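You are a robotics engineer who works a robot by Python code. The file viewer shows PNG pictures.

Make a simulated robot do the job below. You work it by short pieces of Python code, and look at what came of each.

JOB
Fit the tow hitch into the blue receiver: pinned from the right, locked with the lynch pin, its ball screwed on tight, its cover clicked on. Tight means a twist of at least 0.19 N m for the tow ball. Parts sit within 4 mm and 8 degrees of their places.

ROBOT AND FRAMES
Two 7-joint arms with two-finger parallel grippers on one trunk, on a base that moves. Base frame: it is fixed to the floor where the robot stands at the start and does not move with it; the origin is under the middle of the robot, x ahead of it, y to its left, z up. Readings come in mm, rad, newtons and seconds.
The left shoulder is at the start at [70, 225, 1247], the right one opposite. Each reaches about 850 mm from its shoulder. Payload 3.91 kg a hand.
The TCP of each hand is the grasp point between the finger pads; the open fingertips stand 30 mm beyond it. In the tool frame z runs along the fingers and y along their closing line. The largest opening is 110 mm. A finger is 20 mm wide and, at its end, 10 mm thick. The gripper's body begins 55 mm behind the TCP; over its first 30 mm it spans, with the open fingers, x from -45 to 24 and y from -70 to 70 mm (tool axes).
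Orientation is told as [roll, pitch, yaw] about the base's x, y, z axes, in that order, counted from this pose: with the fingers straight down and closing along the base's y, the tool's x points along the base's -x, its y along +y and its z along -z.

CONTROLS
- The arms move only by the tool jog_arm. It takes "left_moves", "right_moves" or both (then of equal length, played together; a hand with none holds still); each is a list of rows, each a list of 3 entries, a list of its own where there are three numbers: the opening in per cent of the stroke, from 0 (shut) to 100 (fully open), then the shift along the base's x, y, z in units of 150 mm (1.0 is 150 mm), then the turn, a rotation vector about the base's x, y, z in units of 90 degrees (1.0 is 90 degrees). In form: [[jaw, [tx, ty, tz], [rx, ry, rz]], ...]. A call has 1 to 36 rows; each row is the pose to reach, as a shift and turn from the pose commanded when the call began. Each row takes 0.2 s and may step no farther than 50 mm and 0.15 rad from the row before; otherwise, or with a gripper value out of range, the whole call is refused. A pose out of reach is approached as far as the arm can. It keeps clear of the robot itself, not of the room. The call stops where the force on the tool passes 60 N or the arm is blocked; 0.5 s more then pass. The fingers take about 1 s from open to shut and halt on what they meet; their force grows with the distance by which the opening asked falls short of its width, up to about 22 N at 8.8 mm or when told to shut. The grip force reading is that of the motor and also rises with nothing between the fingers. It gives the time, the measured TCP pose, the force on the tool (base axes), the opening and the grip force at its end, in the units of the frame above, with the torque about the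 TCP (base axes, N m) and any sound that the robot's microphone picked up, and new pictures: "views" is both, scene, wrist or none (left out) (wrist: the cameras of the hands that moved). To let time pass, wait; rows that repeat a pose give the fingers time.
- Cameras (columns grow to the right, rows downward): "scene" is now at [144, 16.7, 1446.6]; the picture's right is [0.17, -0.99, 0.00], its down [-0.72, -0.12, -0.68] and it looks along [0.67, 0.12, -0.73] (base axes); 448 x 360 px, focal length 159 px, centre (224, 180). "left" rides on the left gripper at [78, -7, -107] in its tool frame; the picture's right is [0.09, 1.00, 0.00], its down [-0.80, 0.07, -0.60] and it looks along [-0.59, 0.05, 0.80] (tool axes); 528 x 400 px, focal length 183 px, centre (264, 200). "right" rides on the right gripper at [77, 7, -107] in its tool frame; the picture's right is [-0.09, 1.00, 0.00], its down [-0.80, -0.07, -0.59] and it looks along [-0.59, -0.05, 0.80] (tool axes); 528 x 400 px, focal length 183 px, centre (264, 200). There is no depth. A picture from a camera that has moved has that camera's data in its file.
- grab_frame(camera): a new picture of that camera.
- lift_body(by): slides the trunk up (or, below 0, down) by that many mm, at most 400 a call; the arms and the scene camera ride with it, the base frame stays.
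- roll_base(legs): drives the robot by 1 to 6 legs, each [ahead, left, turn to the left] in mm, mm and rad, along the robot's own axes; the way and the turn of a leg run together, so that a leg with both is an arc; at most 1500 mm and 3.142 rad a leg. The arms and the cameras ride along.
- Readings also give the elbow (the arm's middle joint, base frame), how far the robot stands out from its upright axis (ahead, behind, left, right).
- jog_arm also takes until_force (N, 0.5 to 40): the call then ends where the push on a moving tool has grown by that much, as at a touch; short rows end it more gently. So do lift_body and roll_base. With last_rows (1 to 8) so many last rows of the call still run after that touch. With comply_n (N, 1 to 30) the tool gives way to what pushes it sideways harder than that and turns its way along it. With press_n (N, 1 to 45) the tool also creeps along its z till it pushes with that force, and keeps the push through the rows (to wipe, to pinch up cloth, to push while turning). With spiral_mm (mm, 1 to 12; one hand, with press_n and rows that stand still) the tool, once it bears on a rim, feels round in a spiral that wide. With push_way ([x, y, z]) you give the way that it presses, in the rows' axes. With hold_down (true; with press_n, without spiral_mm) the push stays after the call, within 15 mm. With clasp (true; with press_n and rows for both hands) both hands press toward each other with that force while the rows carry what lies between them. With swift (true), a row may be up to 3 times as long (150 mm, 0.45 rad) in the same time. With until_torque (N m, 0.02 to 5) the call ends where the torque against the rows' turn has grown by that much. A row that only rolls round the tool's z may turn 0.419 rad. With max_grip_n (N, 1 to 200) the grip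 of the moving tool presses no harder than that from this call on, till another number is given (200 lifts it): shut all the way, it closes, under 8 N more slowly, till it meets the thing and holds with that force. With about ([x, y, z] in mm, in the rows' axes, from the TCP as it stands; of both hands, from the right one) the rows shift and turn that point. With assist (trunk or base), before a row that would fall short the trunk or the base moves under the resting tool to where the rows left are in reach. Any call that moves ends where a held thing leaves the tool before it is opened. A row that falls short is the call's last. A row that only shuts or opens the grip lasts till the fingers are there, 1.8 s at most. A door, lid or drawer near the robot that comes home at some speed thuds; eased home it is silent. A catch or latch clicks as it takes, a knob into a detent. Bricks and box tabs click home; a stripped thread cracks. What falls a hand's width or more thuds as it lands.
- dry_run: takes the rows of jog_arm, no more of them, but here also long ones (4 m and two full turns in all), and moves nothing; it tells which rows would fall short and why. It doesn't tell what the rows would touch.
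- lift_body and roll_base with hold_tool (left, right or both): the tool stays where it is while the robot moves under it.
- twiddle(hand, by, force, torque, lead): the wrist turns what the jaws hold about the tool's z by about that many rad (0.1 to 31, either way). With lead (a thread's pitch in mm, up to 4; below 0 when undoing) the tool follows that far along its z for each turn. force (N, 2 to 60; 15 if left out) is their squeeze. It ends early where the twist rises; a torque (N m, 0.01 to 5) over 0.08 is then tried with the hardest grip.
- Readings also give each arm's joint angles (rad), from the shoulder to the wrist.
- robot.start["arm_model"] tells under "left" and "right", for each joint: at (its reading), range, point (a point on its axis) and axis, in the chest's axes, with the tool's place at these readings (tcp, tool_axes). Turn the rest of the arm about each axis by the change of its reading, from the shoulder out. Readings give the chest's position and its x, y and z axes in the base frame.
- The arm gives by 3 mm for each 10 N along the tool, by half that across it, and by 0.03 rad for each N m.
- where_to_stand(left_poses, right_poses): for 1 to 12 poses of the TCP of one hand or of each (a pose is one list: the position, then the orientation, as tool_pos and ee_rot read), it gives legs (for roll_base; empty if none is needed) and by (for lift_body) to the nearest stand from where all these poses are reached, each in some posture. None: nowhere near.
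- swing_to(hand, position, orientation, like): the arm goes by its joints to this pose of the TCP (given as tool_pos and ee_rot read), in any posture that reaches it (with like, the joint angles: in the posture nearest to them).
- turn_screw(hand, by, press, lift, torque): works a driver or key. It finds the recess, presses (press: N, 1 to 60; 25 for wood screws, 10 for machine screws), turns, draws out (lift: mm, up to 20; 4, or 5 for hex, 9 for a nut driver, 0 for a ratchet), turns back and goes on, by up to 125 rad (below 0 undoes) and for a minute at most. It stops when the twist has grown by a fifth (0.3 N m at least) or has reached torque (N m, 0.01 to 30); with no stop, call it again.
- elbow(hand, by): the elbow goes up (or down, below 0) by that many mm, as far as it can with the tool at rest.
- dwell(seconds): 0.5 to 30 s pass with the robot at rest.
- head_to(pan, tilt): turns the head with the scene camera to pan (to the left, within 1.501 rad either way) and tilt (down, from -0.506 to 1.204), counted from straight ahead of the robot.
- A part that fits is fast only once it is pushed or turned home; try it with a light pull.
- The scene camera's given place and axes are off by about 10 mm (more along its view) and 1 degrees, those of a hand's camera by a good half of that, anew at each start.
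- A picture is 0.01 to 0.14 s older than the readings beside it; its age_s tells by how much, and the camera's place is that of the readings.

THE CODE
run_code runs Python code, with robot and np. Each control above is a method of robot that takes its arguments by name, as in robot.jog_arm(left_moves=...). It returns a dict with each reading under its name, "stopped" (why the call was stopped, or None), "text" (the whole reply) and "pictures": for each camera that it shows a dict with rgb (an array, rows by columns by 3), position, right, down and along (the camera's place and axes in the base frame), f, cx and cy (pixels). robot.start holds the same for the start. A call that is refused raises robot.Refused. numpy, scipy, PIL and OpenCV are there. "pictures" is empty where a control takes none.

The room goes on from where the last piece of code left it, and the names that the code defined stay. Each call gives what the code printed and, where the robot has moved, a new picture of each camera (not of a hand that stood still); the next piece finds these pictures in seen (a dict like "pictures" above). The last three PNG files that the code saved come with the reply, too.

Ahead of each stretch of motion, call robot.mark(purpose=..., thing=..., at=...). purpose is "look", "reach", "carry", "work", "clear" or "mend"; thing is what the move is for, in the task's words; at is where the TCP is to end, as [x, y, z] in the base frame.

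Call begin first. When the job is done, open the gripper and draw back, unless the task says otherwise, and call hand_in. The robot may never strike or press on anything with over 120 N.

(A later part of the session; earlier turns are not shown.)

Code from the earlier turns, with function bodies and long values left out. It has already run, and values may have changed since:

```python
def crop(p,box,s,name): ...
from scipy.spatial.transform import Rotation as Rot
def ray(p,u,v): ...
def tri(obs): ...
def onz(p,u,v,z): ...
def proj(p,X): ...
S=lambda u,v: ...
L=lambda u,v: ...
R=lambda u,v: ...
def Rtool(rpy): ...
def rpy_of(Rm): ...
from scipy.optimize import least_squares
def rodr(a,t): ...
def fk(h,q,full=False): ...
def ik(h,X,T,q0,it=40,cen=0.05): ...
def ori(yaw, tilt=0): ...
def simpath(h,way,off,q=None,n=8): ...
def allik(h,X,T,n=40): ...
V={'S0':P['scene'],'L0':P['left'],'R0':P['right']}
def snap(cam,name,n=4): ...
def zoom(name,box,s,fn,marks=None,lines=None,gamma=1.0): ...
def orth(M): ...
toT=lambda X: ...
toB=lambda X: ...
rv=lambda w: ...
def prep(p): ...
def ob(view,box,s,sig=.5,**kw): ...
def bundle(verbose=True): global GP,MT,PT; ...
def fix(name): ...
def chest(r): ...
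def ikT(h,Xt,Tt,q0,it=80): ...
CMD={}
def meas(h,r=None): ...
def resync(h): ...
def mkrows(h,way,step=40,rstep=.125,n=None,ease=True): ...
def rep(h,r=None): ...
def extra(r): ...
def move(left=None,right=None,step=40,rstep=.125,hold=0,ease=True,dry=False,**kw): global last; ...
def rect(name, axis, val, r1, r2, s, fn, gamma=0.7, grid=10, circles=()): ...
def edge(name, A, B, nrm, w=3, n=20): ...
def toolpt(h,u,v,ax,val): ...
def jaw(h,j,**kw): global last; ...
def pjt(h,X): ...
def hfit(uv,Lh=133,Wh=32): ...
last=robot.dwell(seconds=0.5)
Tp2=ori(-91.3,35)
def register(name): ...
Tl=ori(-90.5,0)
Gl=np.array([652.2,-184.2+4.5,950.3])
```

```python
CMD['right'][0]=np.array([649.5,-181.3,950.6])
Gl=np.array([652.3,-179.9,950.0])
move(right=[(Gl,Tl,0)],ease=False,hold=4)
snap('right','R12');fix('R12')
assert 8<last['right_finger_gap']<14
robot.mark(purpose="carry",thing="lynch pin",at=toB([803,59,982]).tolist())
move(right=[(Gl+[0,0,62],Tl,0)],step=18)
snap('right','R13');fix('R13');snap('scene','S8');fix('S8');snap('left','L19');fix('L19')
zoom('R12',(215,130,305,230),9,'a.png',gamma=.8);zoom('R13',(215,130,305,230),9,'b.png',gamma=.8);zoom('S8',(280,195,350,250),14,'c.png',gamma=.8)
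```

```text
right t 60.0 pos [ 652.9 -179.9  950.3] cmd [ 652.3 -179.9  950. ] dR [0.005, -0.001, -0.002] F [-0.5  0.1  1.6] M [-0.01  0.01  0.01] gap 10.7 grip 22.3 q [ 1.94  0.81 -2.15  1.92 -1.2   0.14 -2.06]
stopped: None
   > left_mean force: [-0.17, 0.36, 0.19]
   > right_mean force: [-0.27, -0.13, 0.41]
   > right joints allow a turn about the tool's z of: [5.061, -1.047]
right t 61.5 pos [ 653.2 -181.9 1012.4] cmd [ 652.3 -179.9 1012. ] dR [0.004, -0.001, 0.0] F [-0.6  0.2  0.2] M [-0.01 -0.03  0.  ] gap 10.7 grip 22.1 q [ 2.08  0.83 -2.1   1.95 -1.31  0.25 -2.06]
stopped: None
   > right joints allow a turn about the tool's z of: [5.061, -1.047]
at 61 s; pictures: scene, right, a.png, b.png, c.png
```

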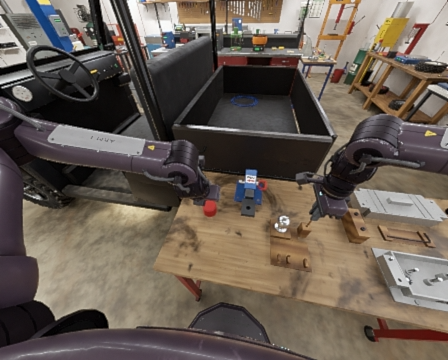

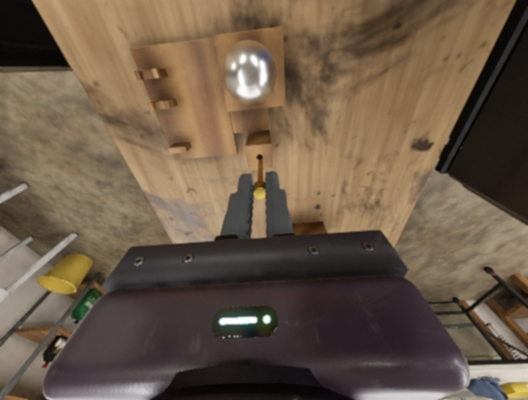

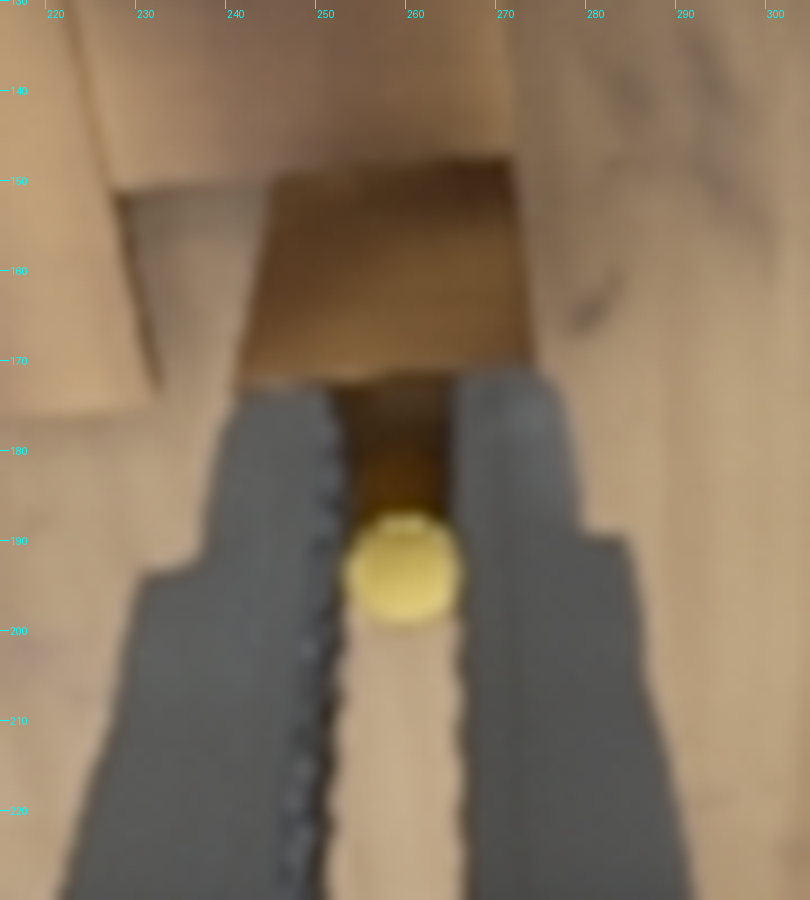

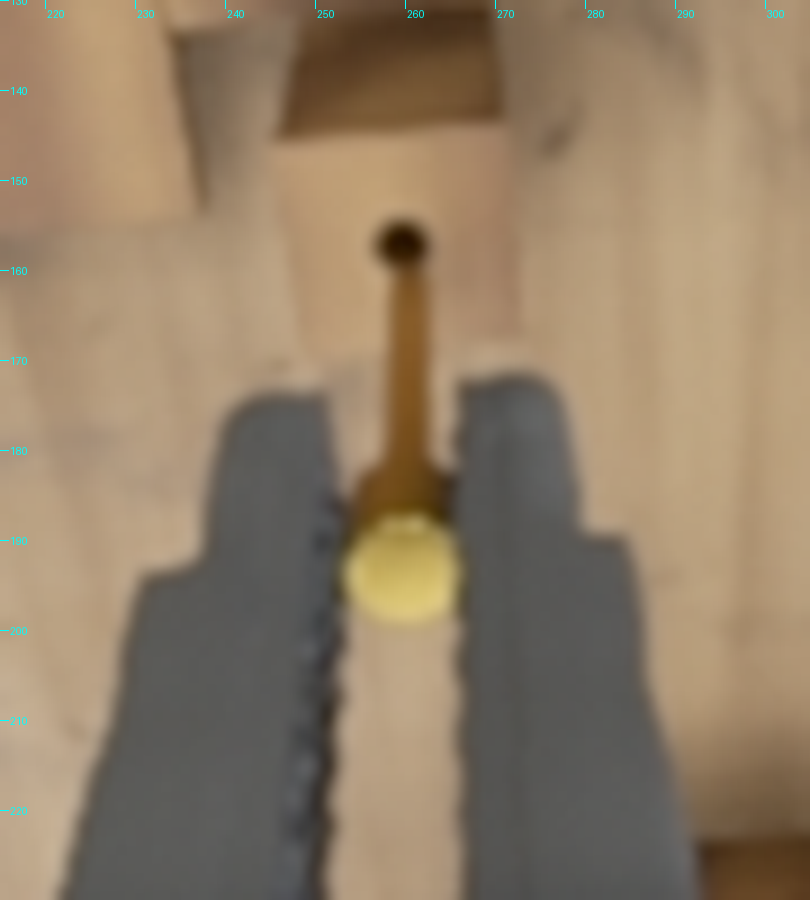

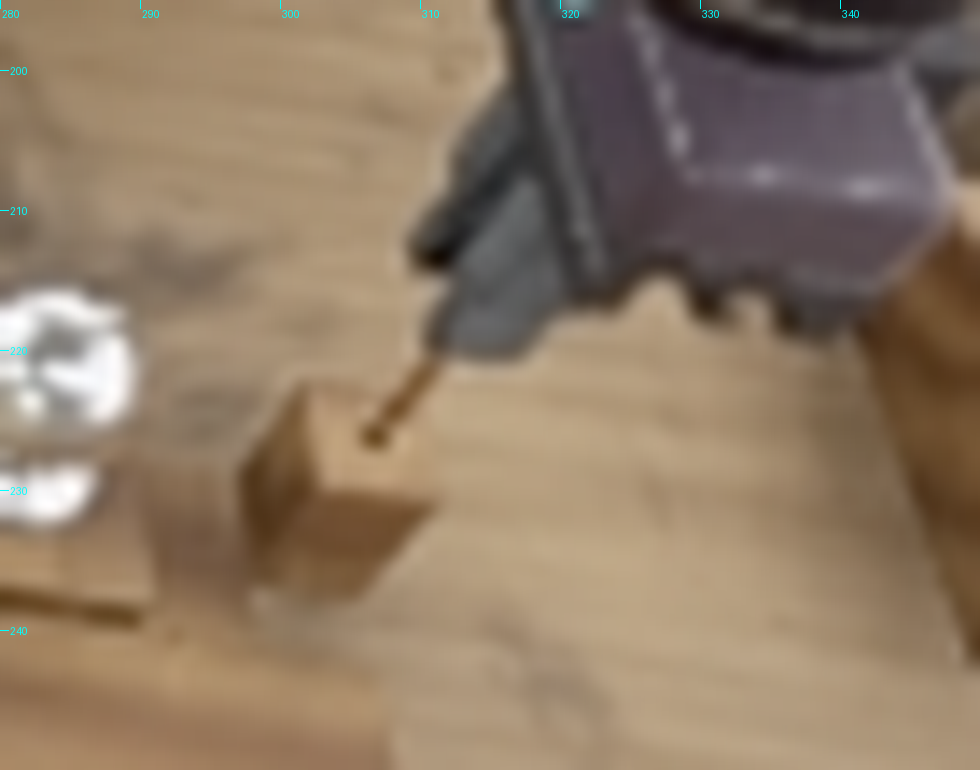

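```python
def Tlean(a): return Rot.from_euler('y',-a,degrees=True).as_matrix()@Tl
tipT=np.array([-4.5,0.5,87.])
T9=Tlean(9);Hc=np.array([802.8,54.5,950.3]);X9=Hc-T9@tipT-11*T9[:,2]+[0,1,0]
way=[(Gl+[0,0,85],Tl,0),([720,-85,1072],Tlean(4),0),(X9-22*T9[:,2],T9,0),(X9,T9,0)]
print(X9);move(right=way,step=28,dry=True)
```

```text
[ 787.01   60.   1047.02]
14 rows every row is in reach
at 61 s; pictures: scene
```

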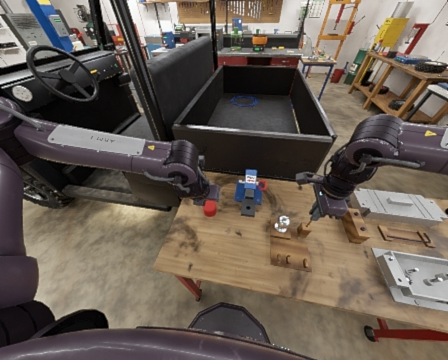

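```python
move(right=way,step=28)
snap('right','R14');fix('R14');snap('left','L20');fix('L20')
zoom('R14',(205,115,315,235),9,'a.png',gamma=.8,marks=list(PT.values()));zoom('L20',(360,0,528,130),7,'b.png',gamma=.8)
```

```text
right t 65.4 pos [ 789.1   58.1 1047.3] cmd [ 787.   60. 1047.] dR [-0.003, 0.003, -0.002] F [-0.2 -0.1  0.1] M [0.   0.   0.02] gap 10.7 grip 21.8 q [ 2.   -0.05 -2.09  1.14 -1.19  0.46 -1.92]
stopped: None
   > right joints allow a turn about the tool's z of: [5.061, -1.396]
at 65 s; pictures: scene, right, a.png, b.png
```

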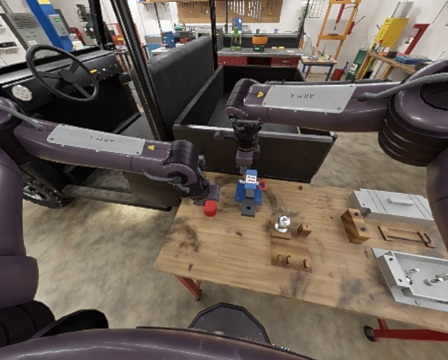

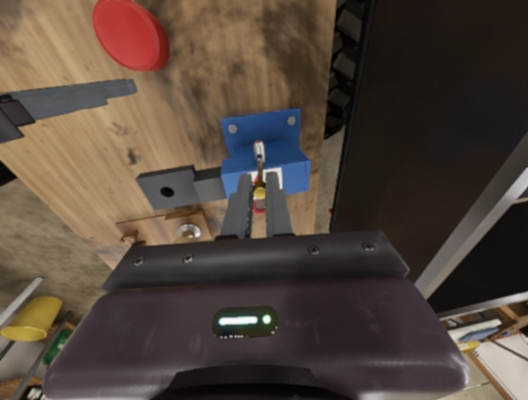

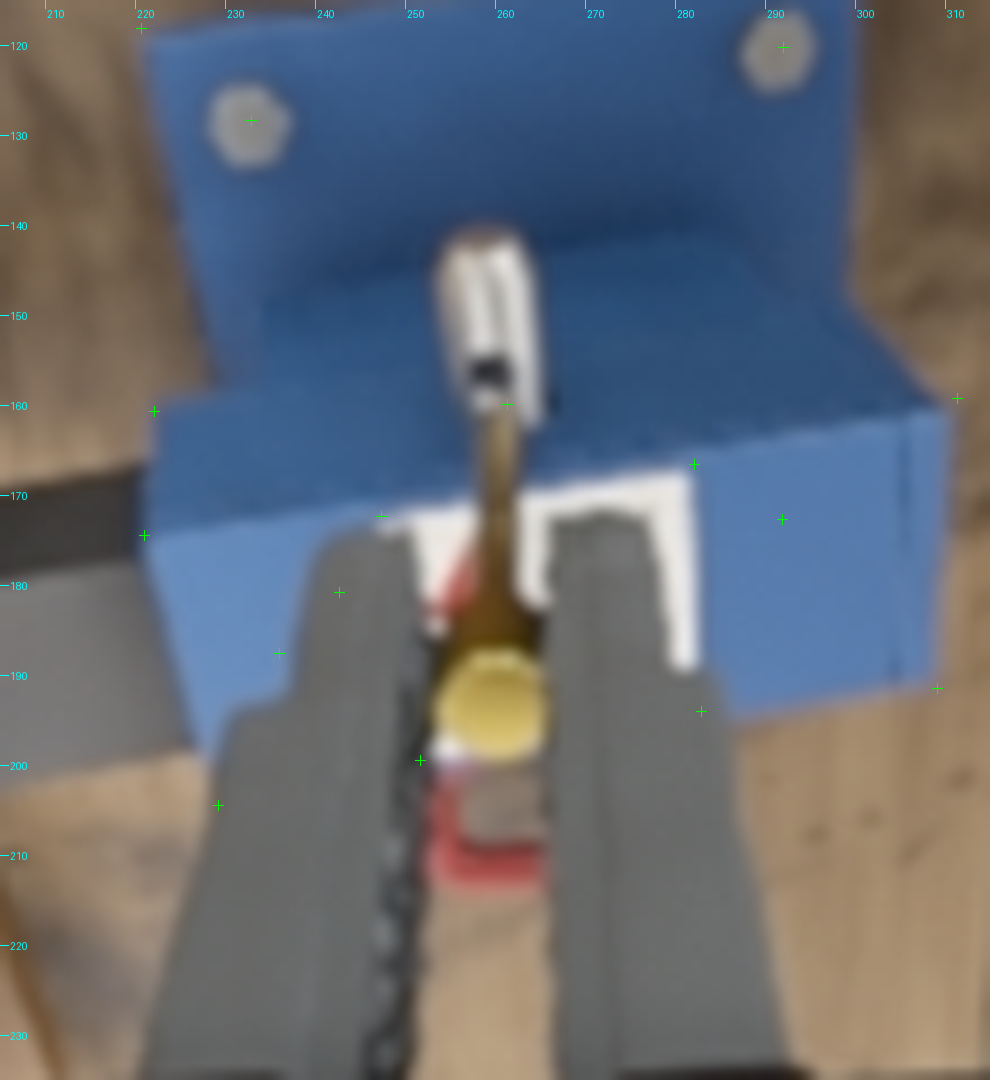

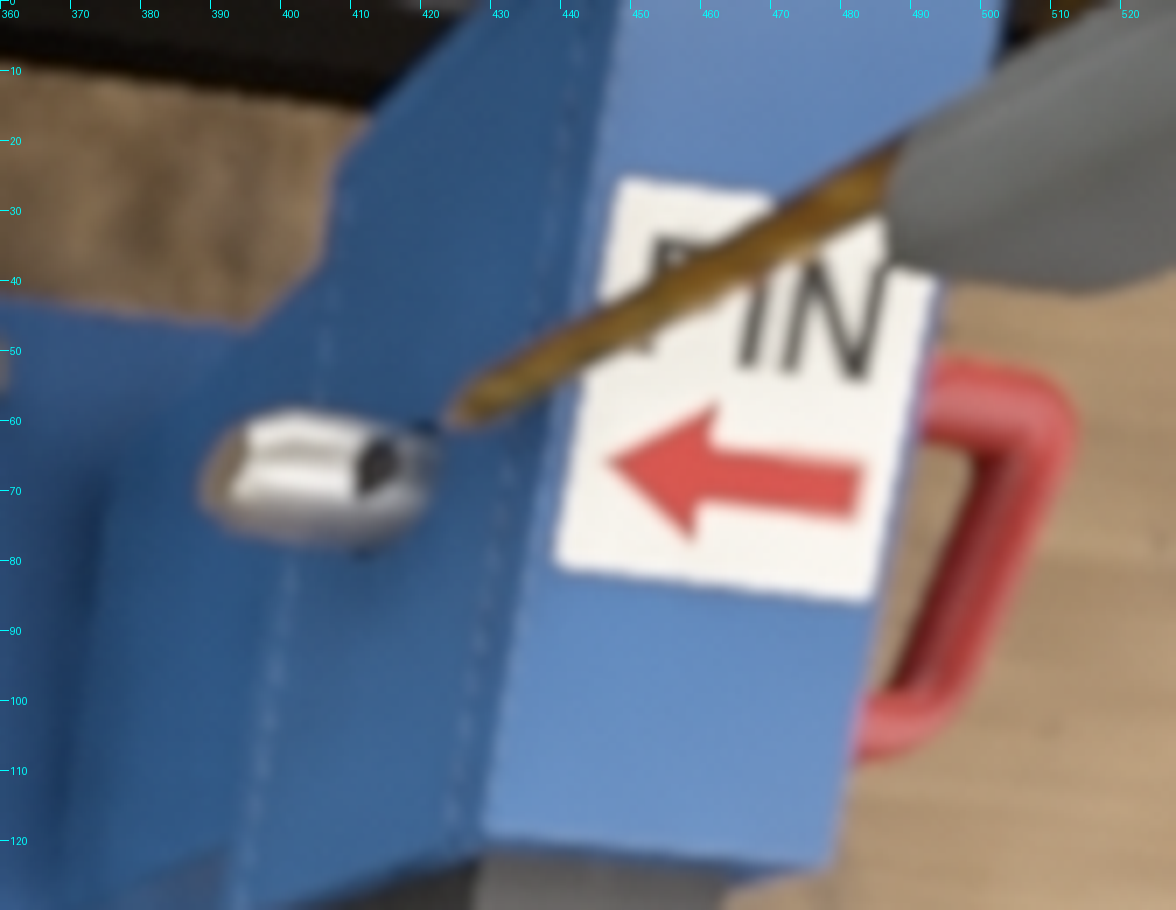

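```python
ob('L20',(360,0),7,.35,lab_bl=(620,175),lab_fl=(554,566),lab_fr=(874,603),r_tfl=(483,833),r_tfr=(830,864))
ob('R14',(205,115),9,.35,s_nl=(250,125),s_fl=(778,50),r_tfl=(142,540),r_tbl=(950,405),r_tbr=(936,688),lab_bl=(693,470),b_nl=(139,35))
register('L20');register('R14')
hole,e=tri([(V['L20'],360+378/7,466/7),(V['R14'],205+488/9,115+372/9)]);print('hole',toT(hole),e)
def line3(obs):
    N=[];c=[]
    for n,a,b in obs:
        o,d1=ray(V[n],*a);o,d2=ray(V[n],*b);nn=np.cross(d1,d2);nn/=np.linalg.norm(nn);N.append(toT(nn));c.append(nn@o)
    return lambda z:np.linalg.solve(np.vstack(N+[[0,0,1]]),c+[z])
ln=line3([('L20',(360+470/7,403/7),(360+860/7,192/7)),('R14',(205+499/9,115+430/9),(205+493/9,115+703/9))])
for z in [950,960,990,1020]:print(ln(z))
tp,e=tri([(V['L20'],360+449/7,417/7),(V['R14'],205+499/9,115+408/9)]);print('tip',toT(tp),e,V['R14']['Tf'].T@(toT(tp)-V['R14']['Xf']))
print([V['R14']['Tf'].T@(ln(z)-V['R14']['Xf']) for z in (960,1020)])
```

```text
L20 reg [-0.25 -0.24  0.5  -0.86  0.68  0.34] rms 0.67 [683.62 180.11 985.19]
R14 reg [ 0.21  0.72  0.22  0.39 -0.78 -0.59] rms 0.56 [ 788.87   60.05 1047.29]
hole [802.    55.08 951.67] [0.03 0.03]
[803.92  55.05 950.  ]
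[802.36  54.92 960.  ]
[797.67  54.53 990.  ]
[ 792.98   54.13 1020.  ]
tip [802.18  54.15 960.67] [0.26 0.26] [-5.59 -0.06 87.66]
[array([-4.81,  0.01, 88.34]), array([-5.82, -0.05, 27.62])]
at 65 s; pictures: none, as the robot has not moved
```

```python
X0=CMD['right'][0].copy();dl=ln(950)-ln(1020);dl/=np.linalg.norm(dl)
move(right=[(X0+[-1.7,0,0]+2*dl,T9,0),(X0+[-1.7,0,0]+30*dl,T9,0)],step=2.2,until_force=3.5)
snap('right','R15');fix('R15');snap('left','L21');fix('L21')
zoom('R15',(205,115,315,235),9,'a.png',gamma=.8);zoom('L21',(360,0,528,130),7,'b.png',gamma=.8)
```

```text
right t 68.8 pos [ 791.8   59.9 1015.8] cmd [ 789.9   60.4 1017.4] dR [-0.003, 0.003, -0.002] F [-0.6  0.8  0.2] M [ 0.   -0.02  0.  ] gap 10.7 grip 21.9 q [ 1.94 -0.06 -2.12  1.12 -1.15  0.42 -1.91]
stopped: None
   > right joints allow a turn about the tool's z of: [5.061, -1.396]
at 69 s; pictures: scene, right, a.png, b.png
```

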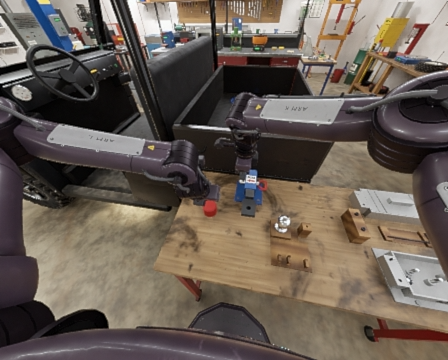

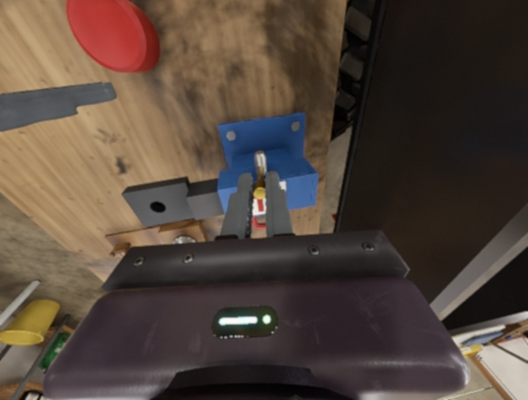

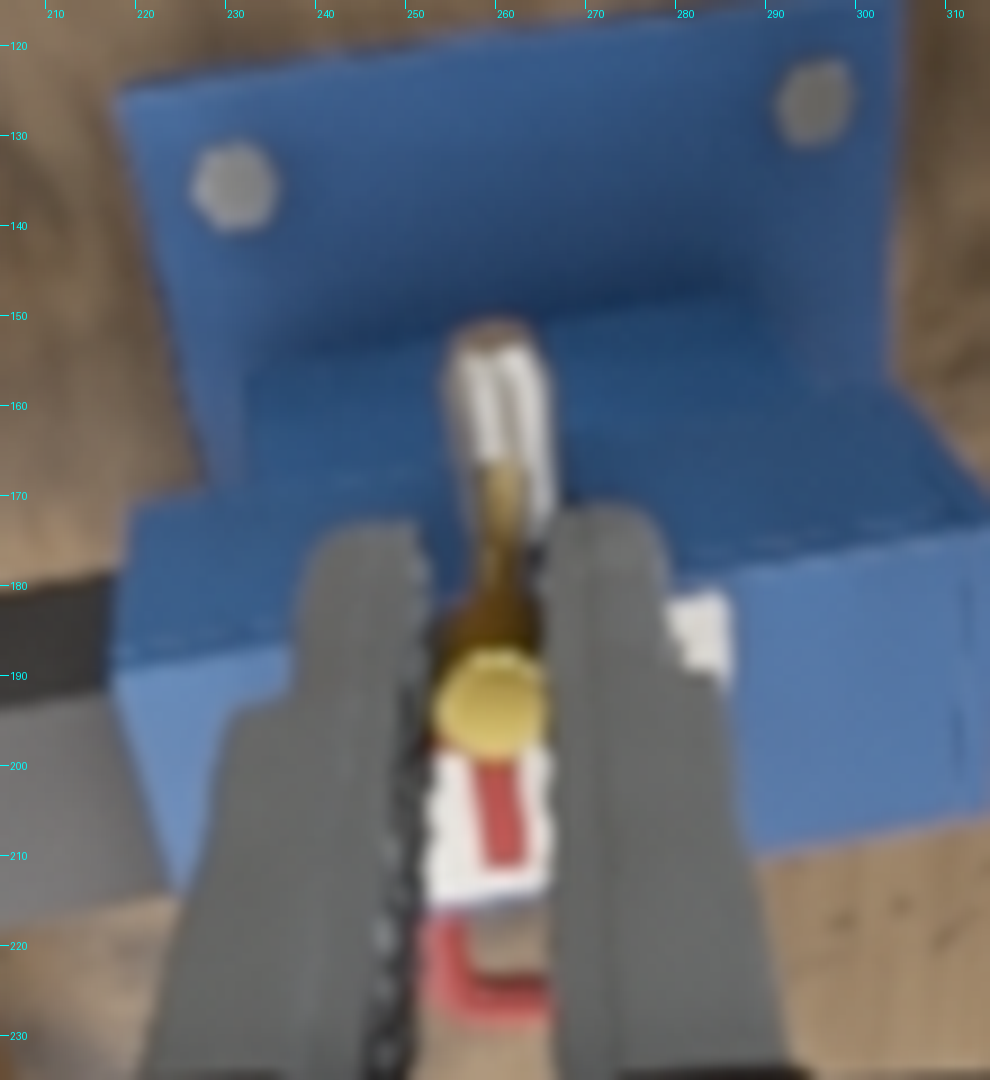

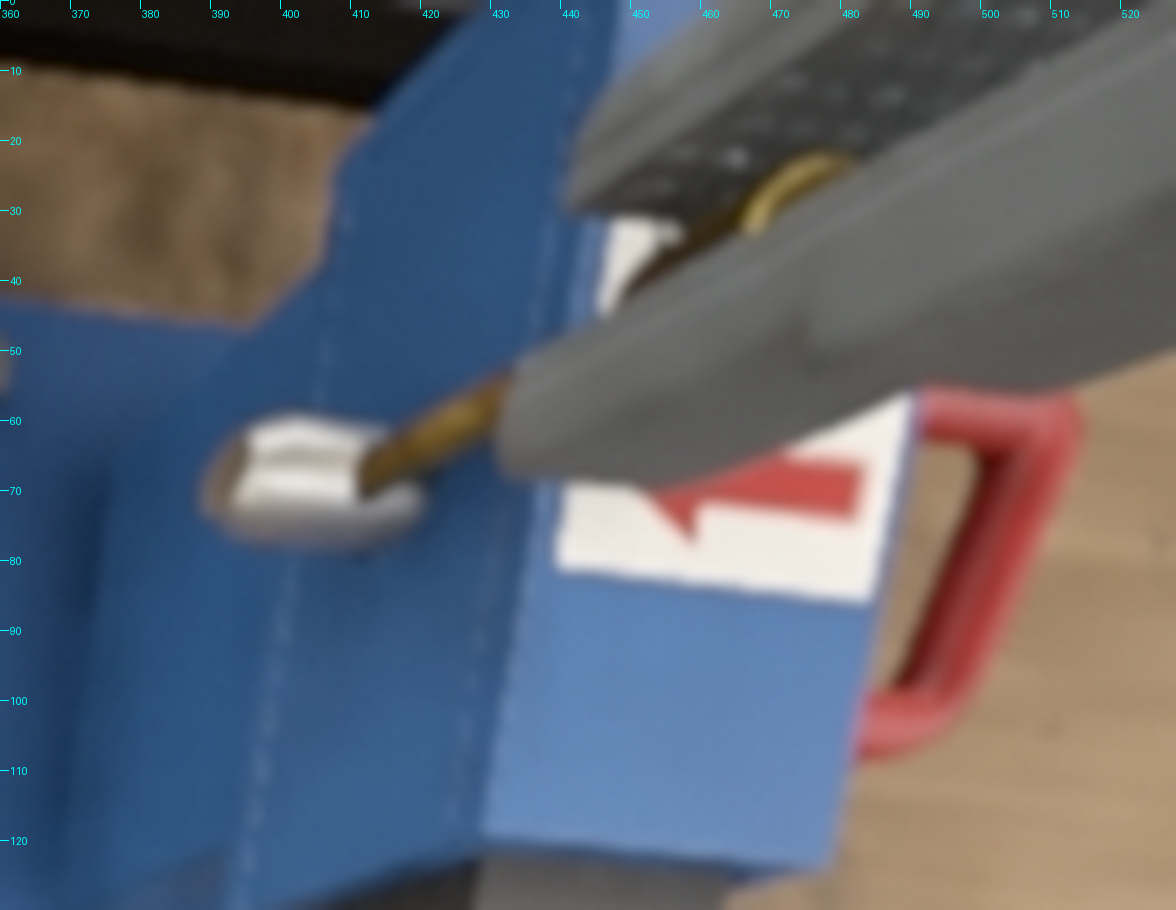

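```python
Pv=CMD['right'][0]+T9@[-5.2,0,71.5];print(Pv)
def lp(a,d): 
    T=Tlean(a);return (Pv-T@[-5.2,0,d],T,0)
robot.mark(purpose="work",thing="lynch pin",at=toB(lp(0,39)[0]).tolist())
move(right=[lp(5,63),lp(1,54),lp(-3,45)],step=3,rstep=.025,until_force=5)
snap('right','R16');fix('R16');snap('left','L22');fix('L22')
zoom('R16',(195,125,325,245),8,'a.png',gamma=.8);zoom('L22',(360,0,528,130),7,'b.png',gamma=.8)
snap('scene','S9');fix('S9');zoom('S9',(230,160,280,210),14,'c.png',gamma=.8)
```

```text
[801.09  55.2  946.76]
right t 72.1 pos [804.9  59.4 992.1] cmd [803.5  60.4 991.7] dR [0.0, -0.004, 0.001] F [ 0.1  0.2 -0.4] M [-0.01  0.04 -0.02] gap 10.7 grip 21.9 q [ 1.81 -0.28 -2.34  0.68 -1.2   0.83 -2.12]
stopped: None
   > right joints allow a turn about the tool's z of: [0.698, -1.222]
at 72 s; pictures: scene, right, a.png, b.png, c.png
```

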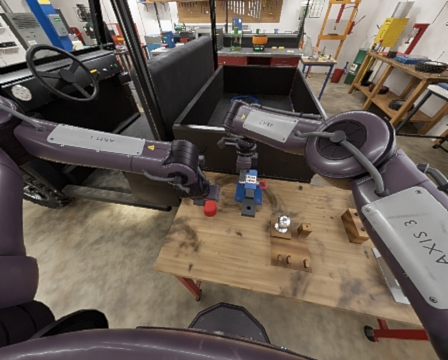

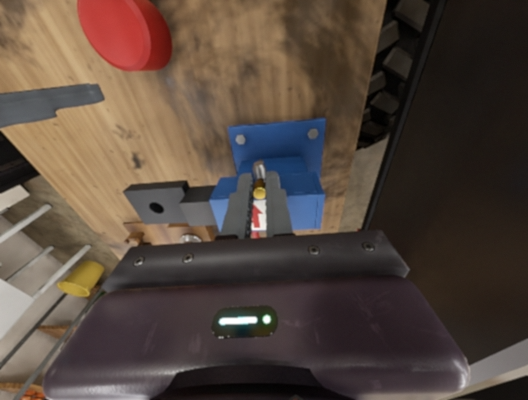

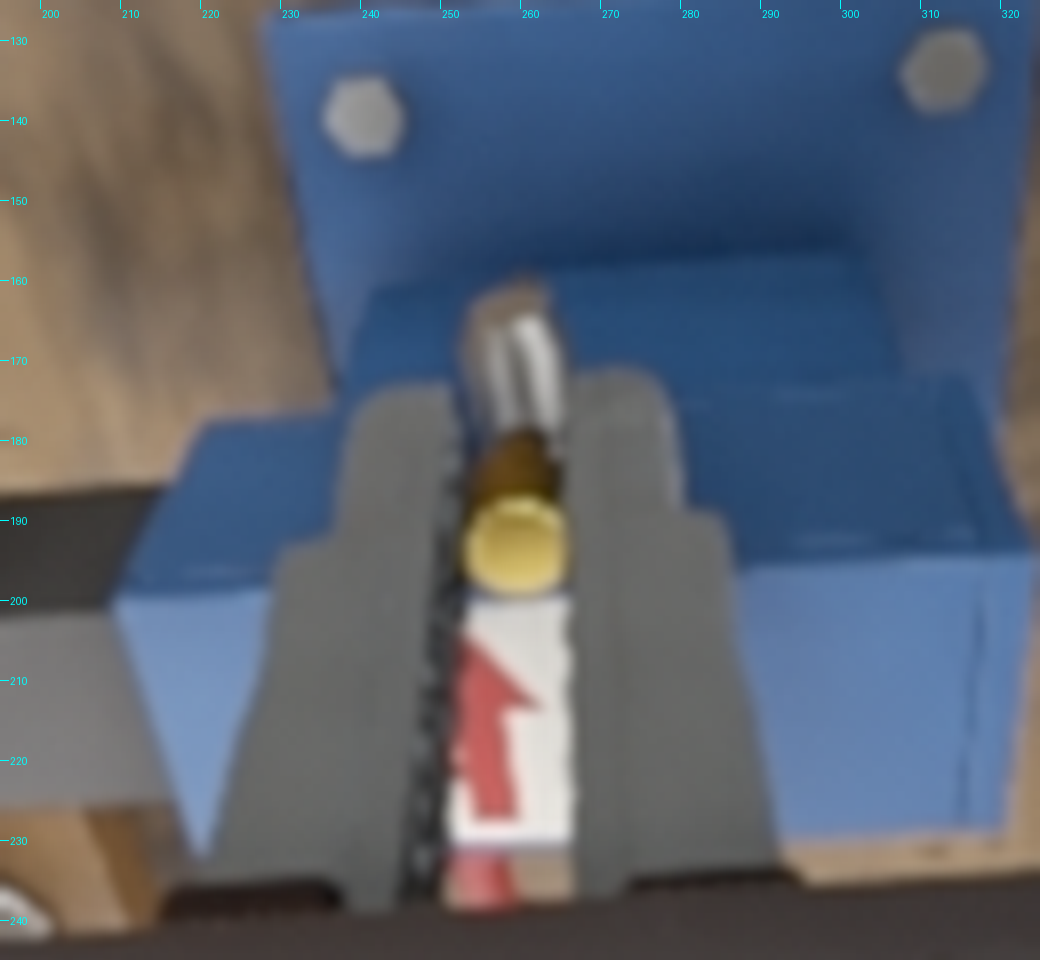

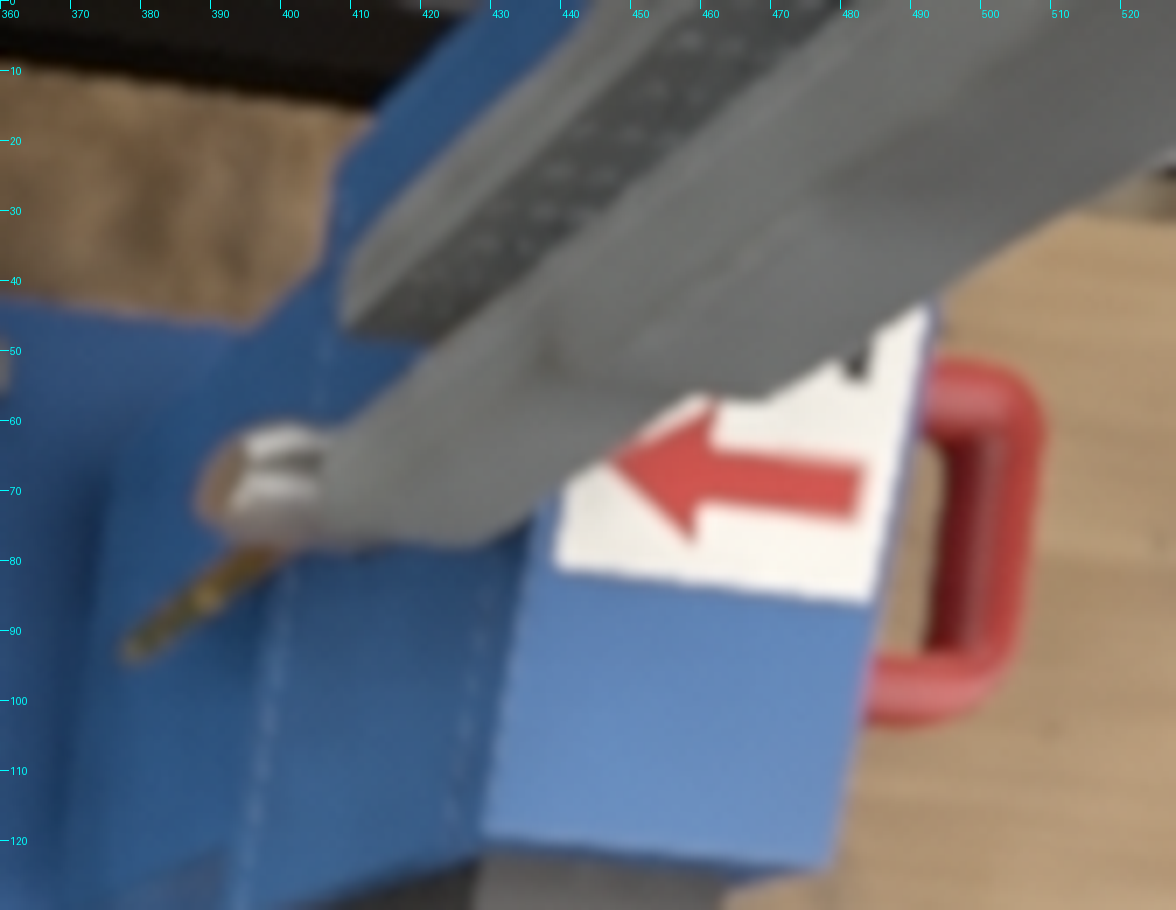

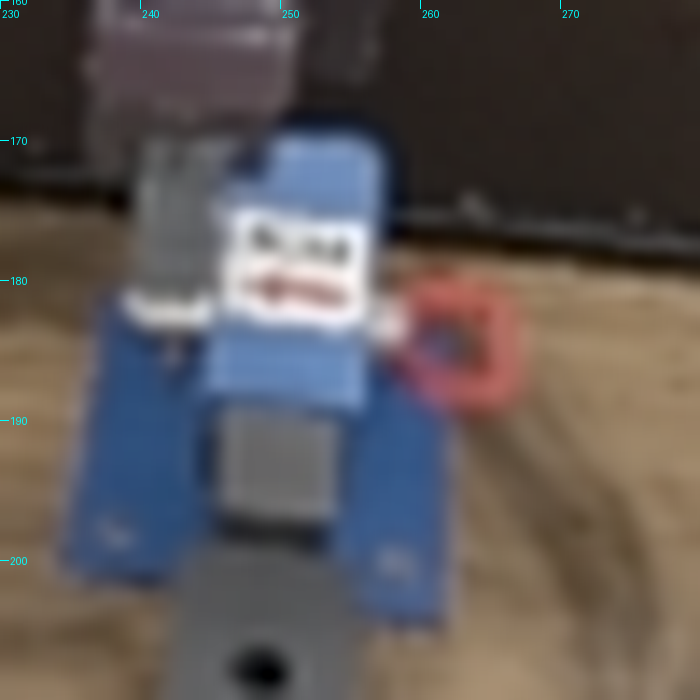

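```python
move(right=[lp(-0.5,41),lp(-0.5,33.5)],step=1.3,rstep=.02,until_force=6)
snap('right','R17');fix('R17');snap('left','L23');fix('L23')
zoom('R17',(195,125,325,245),8,'a.png',gamma=.8);zoom('L23',(360,0,528,130),7,'b.png',gamma=.8)
rect('L23','v',-39.5,(835,775),(965,920),14,'c.png',grid=5)
```

```text
right t 74.6 pos [802.2  58.8 979.5] cmd [801.4  60.4 980.3] dR [0.001, 0.005, 0.001] F [ 2.2 -0.3 -0.4] M [-0.   -0.05  0.03] gap 10.7 grip 22.2 q [ 1.81 -0.22 -2.26  0.78 -1.18  0.69 -2.08]
stopped: None
   > right joints allow a turn about the tool's z of: [5.236, -1.222]
at 75 s; pictures: scene, right, a.png, b.png, c.png
```

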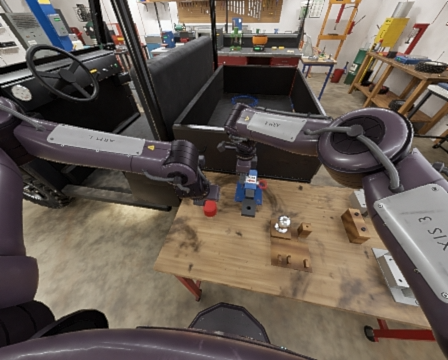

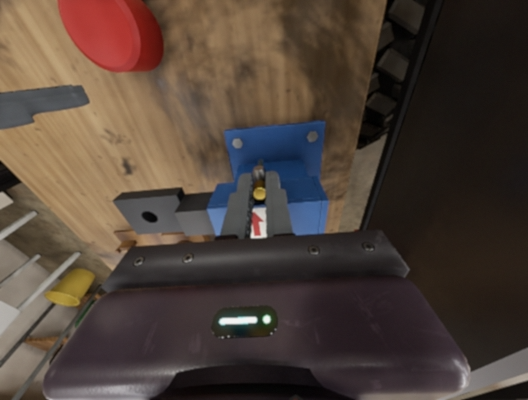

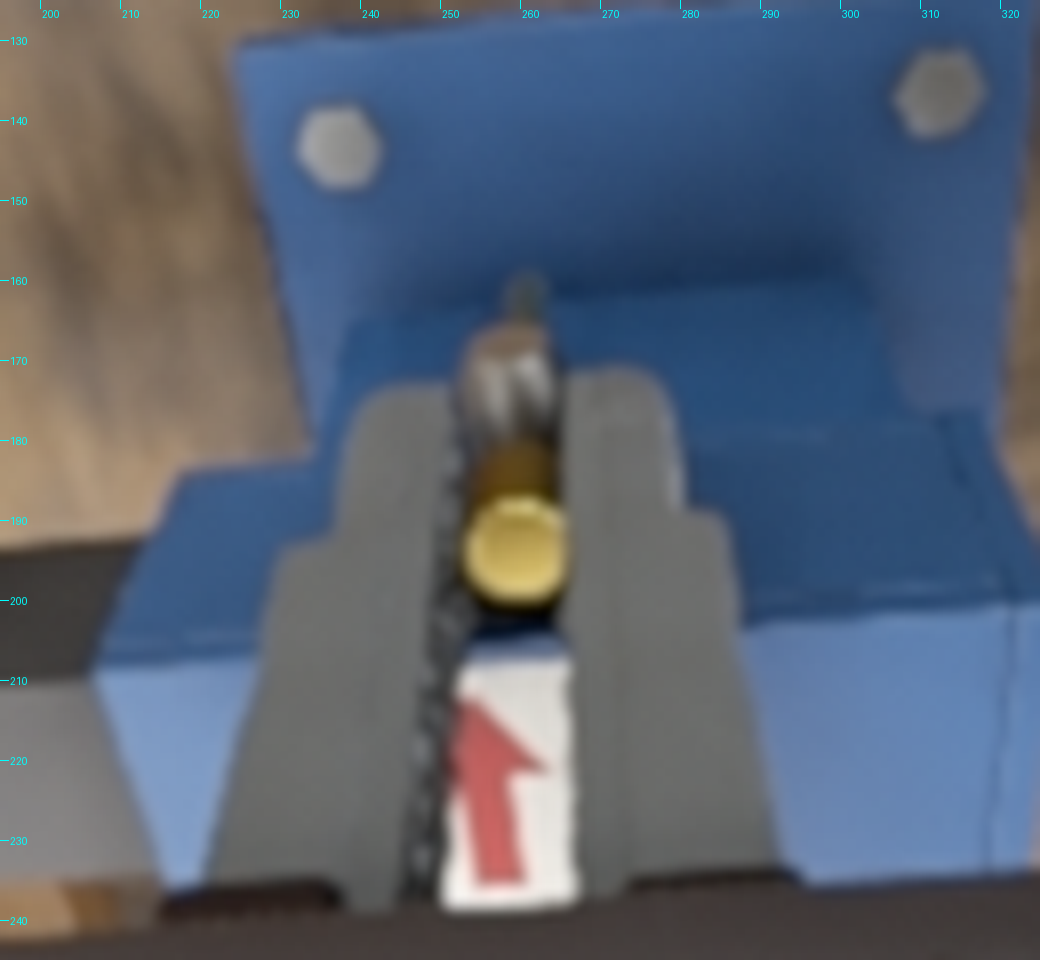

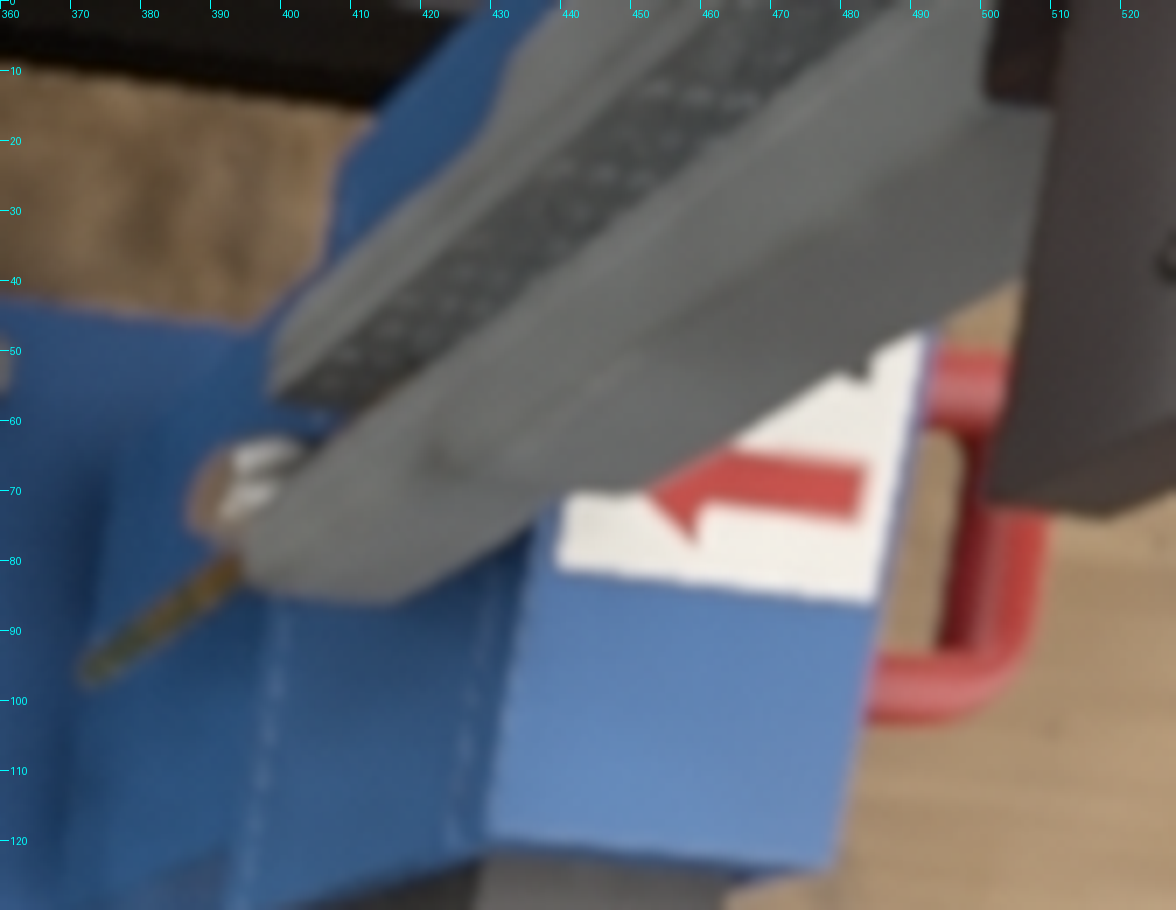

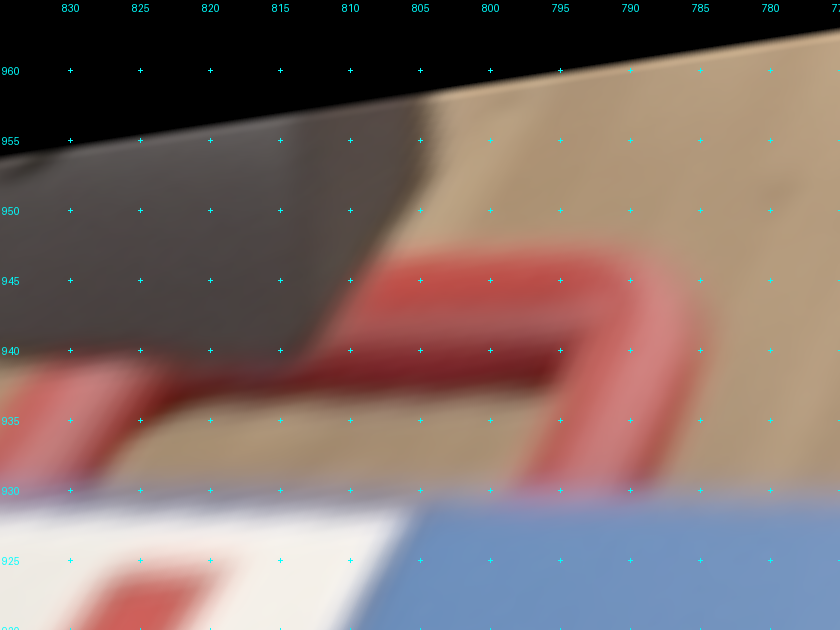

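```python
X0,T0_,_=CMD['right']
move(right=[(X0+[1.4,0.9,-1],T0_,0),(X0+[1.4,0.9,-3],T0_,0)],step=1,until_force=6,ease=False)
snap('right','R17');fix('R17');snap('left','L23');fix('L23')
zoom('R17',(195,125,325,245),8,'a.png',gamma=.8);zoom('L23',(360,0,528,130),7,'b.png',gamma=.8)
```

```text
right t 75.8 pos [804.7  59.1 979.3] cmd [802.8  61.3 977.3] dR [0.0, 0.005, -0.001] F [-0.2  0.   3.7] M [-0.03  0.03  0.01] gap 10.7 grip 22.5 q [ 1.8  -0.23 -2.28  0.75 -1.18  0.71 -2.08]
stopped: None
   > right joints allow a turn about the tool's z of: [5.411, -1.222]
at 76 s; pictures: scene, a.png, b.png
```

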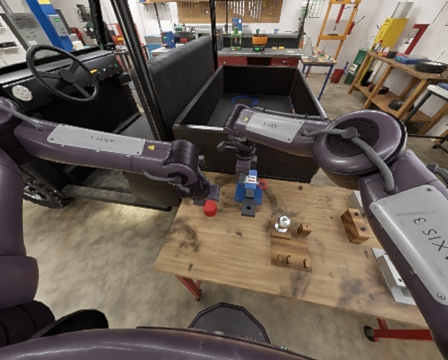

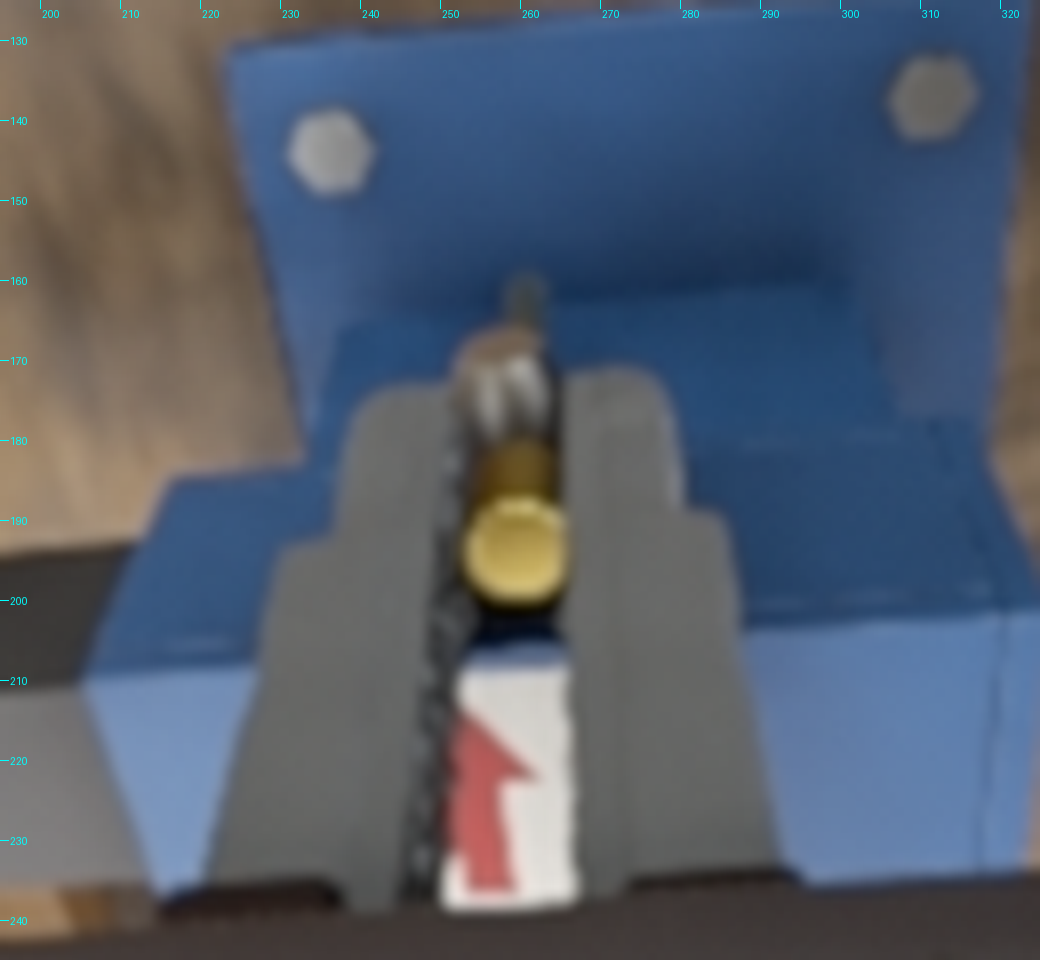

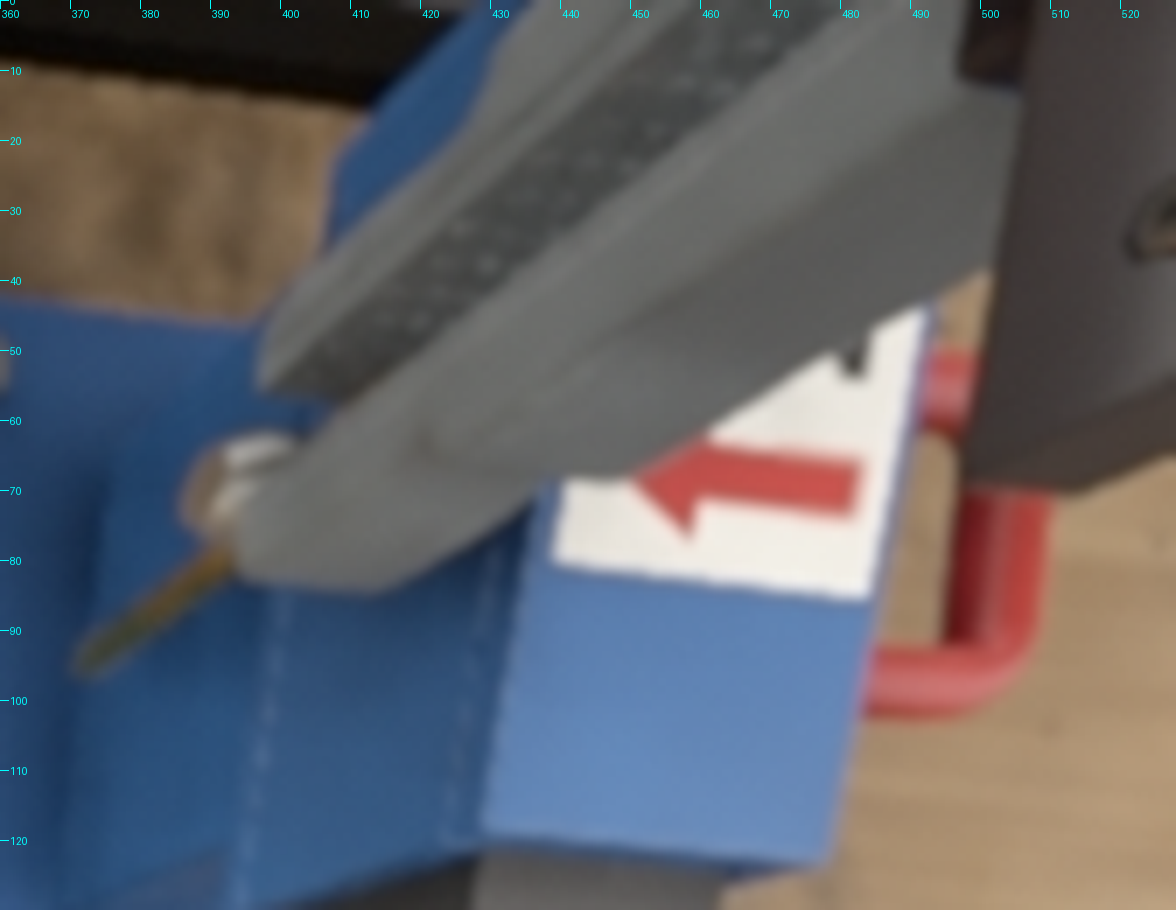

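```python
SB=[('L10',(320,140),7,[(778,325),(560,150),(570,493),(352,320),(720,200),(720,440)]),('R2',(220,0),5,[(850,148),(956,260),(640,360),(760,482),(728,200),(902,400)]),('R6',(320,0),5,[(750,51),(908,205),(324,420),(490,576),(452,192),(780,450)])]
def f(x):
    out=[]
    for n,b,s,pp in SB:
        for u,v in pp:
            o,d=ray(V[n],b[0]+u/s,b[1]+v/s);out.append(np.linalg.norm(np.cross(toB(x[:3])-o,d))-x[3])
    return np.array(out)
s=least_squares(f,[653,-104,930,25]);BC=s.x;print(s.x,s.fun)
def sphere_line(n,c,r):
    o=V[n]['position'];c=toB(c);d=c-o;L_=np.linalg.norm(d);d/=L_;a=np.cross(d,[0,0,1.]);a/=np.linalg.norm(a);b=np.cross(d,a);rr=r*L_/np.sqrt(L_**2-r*r)
    return [c+rr*(a*np.cos(t)+b*np.sin(t)) for t in np.linspace(0,2*np.pi,60)]
def circ(c,r): return [toB(np.array(c)+r*np.array([np.cos(t),np.sin(t),0])) for t in np.linspace(0,2*np.pi,60)]
zoom('R11',(190,0,310,130),8,'a.png',lines=[sphere_line('R11',BC[:3],BC[3])])
zoom('R8',(40,160,190,250),8,'b.png',lines=[sphere_line('R8',BC[:3],BC[3]),circ([BC[0],BC[1],880],20)])
zoom('L10',(320,140,450,230),8,'c.png',lines=[sphere_line('L10',BC[:3],BC[3]),circ([BC[0],BC[1],880],20)])
```

```text
[ 652.87 -104.71  925.31   23.23] [ 0.04  0.25 -0.26 -0.    0.02  0.37  0.3   0.04  0.09 -0.1  -0.18 -0.11  0.32 -0.15  0.51  0.06 -0.75 -0.42]
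at 76 s; pictures: a.png, b.png, c.png
```

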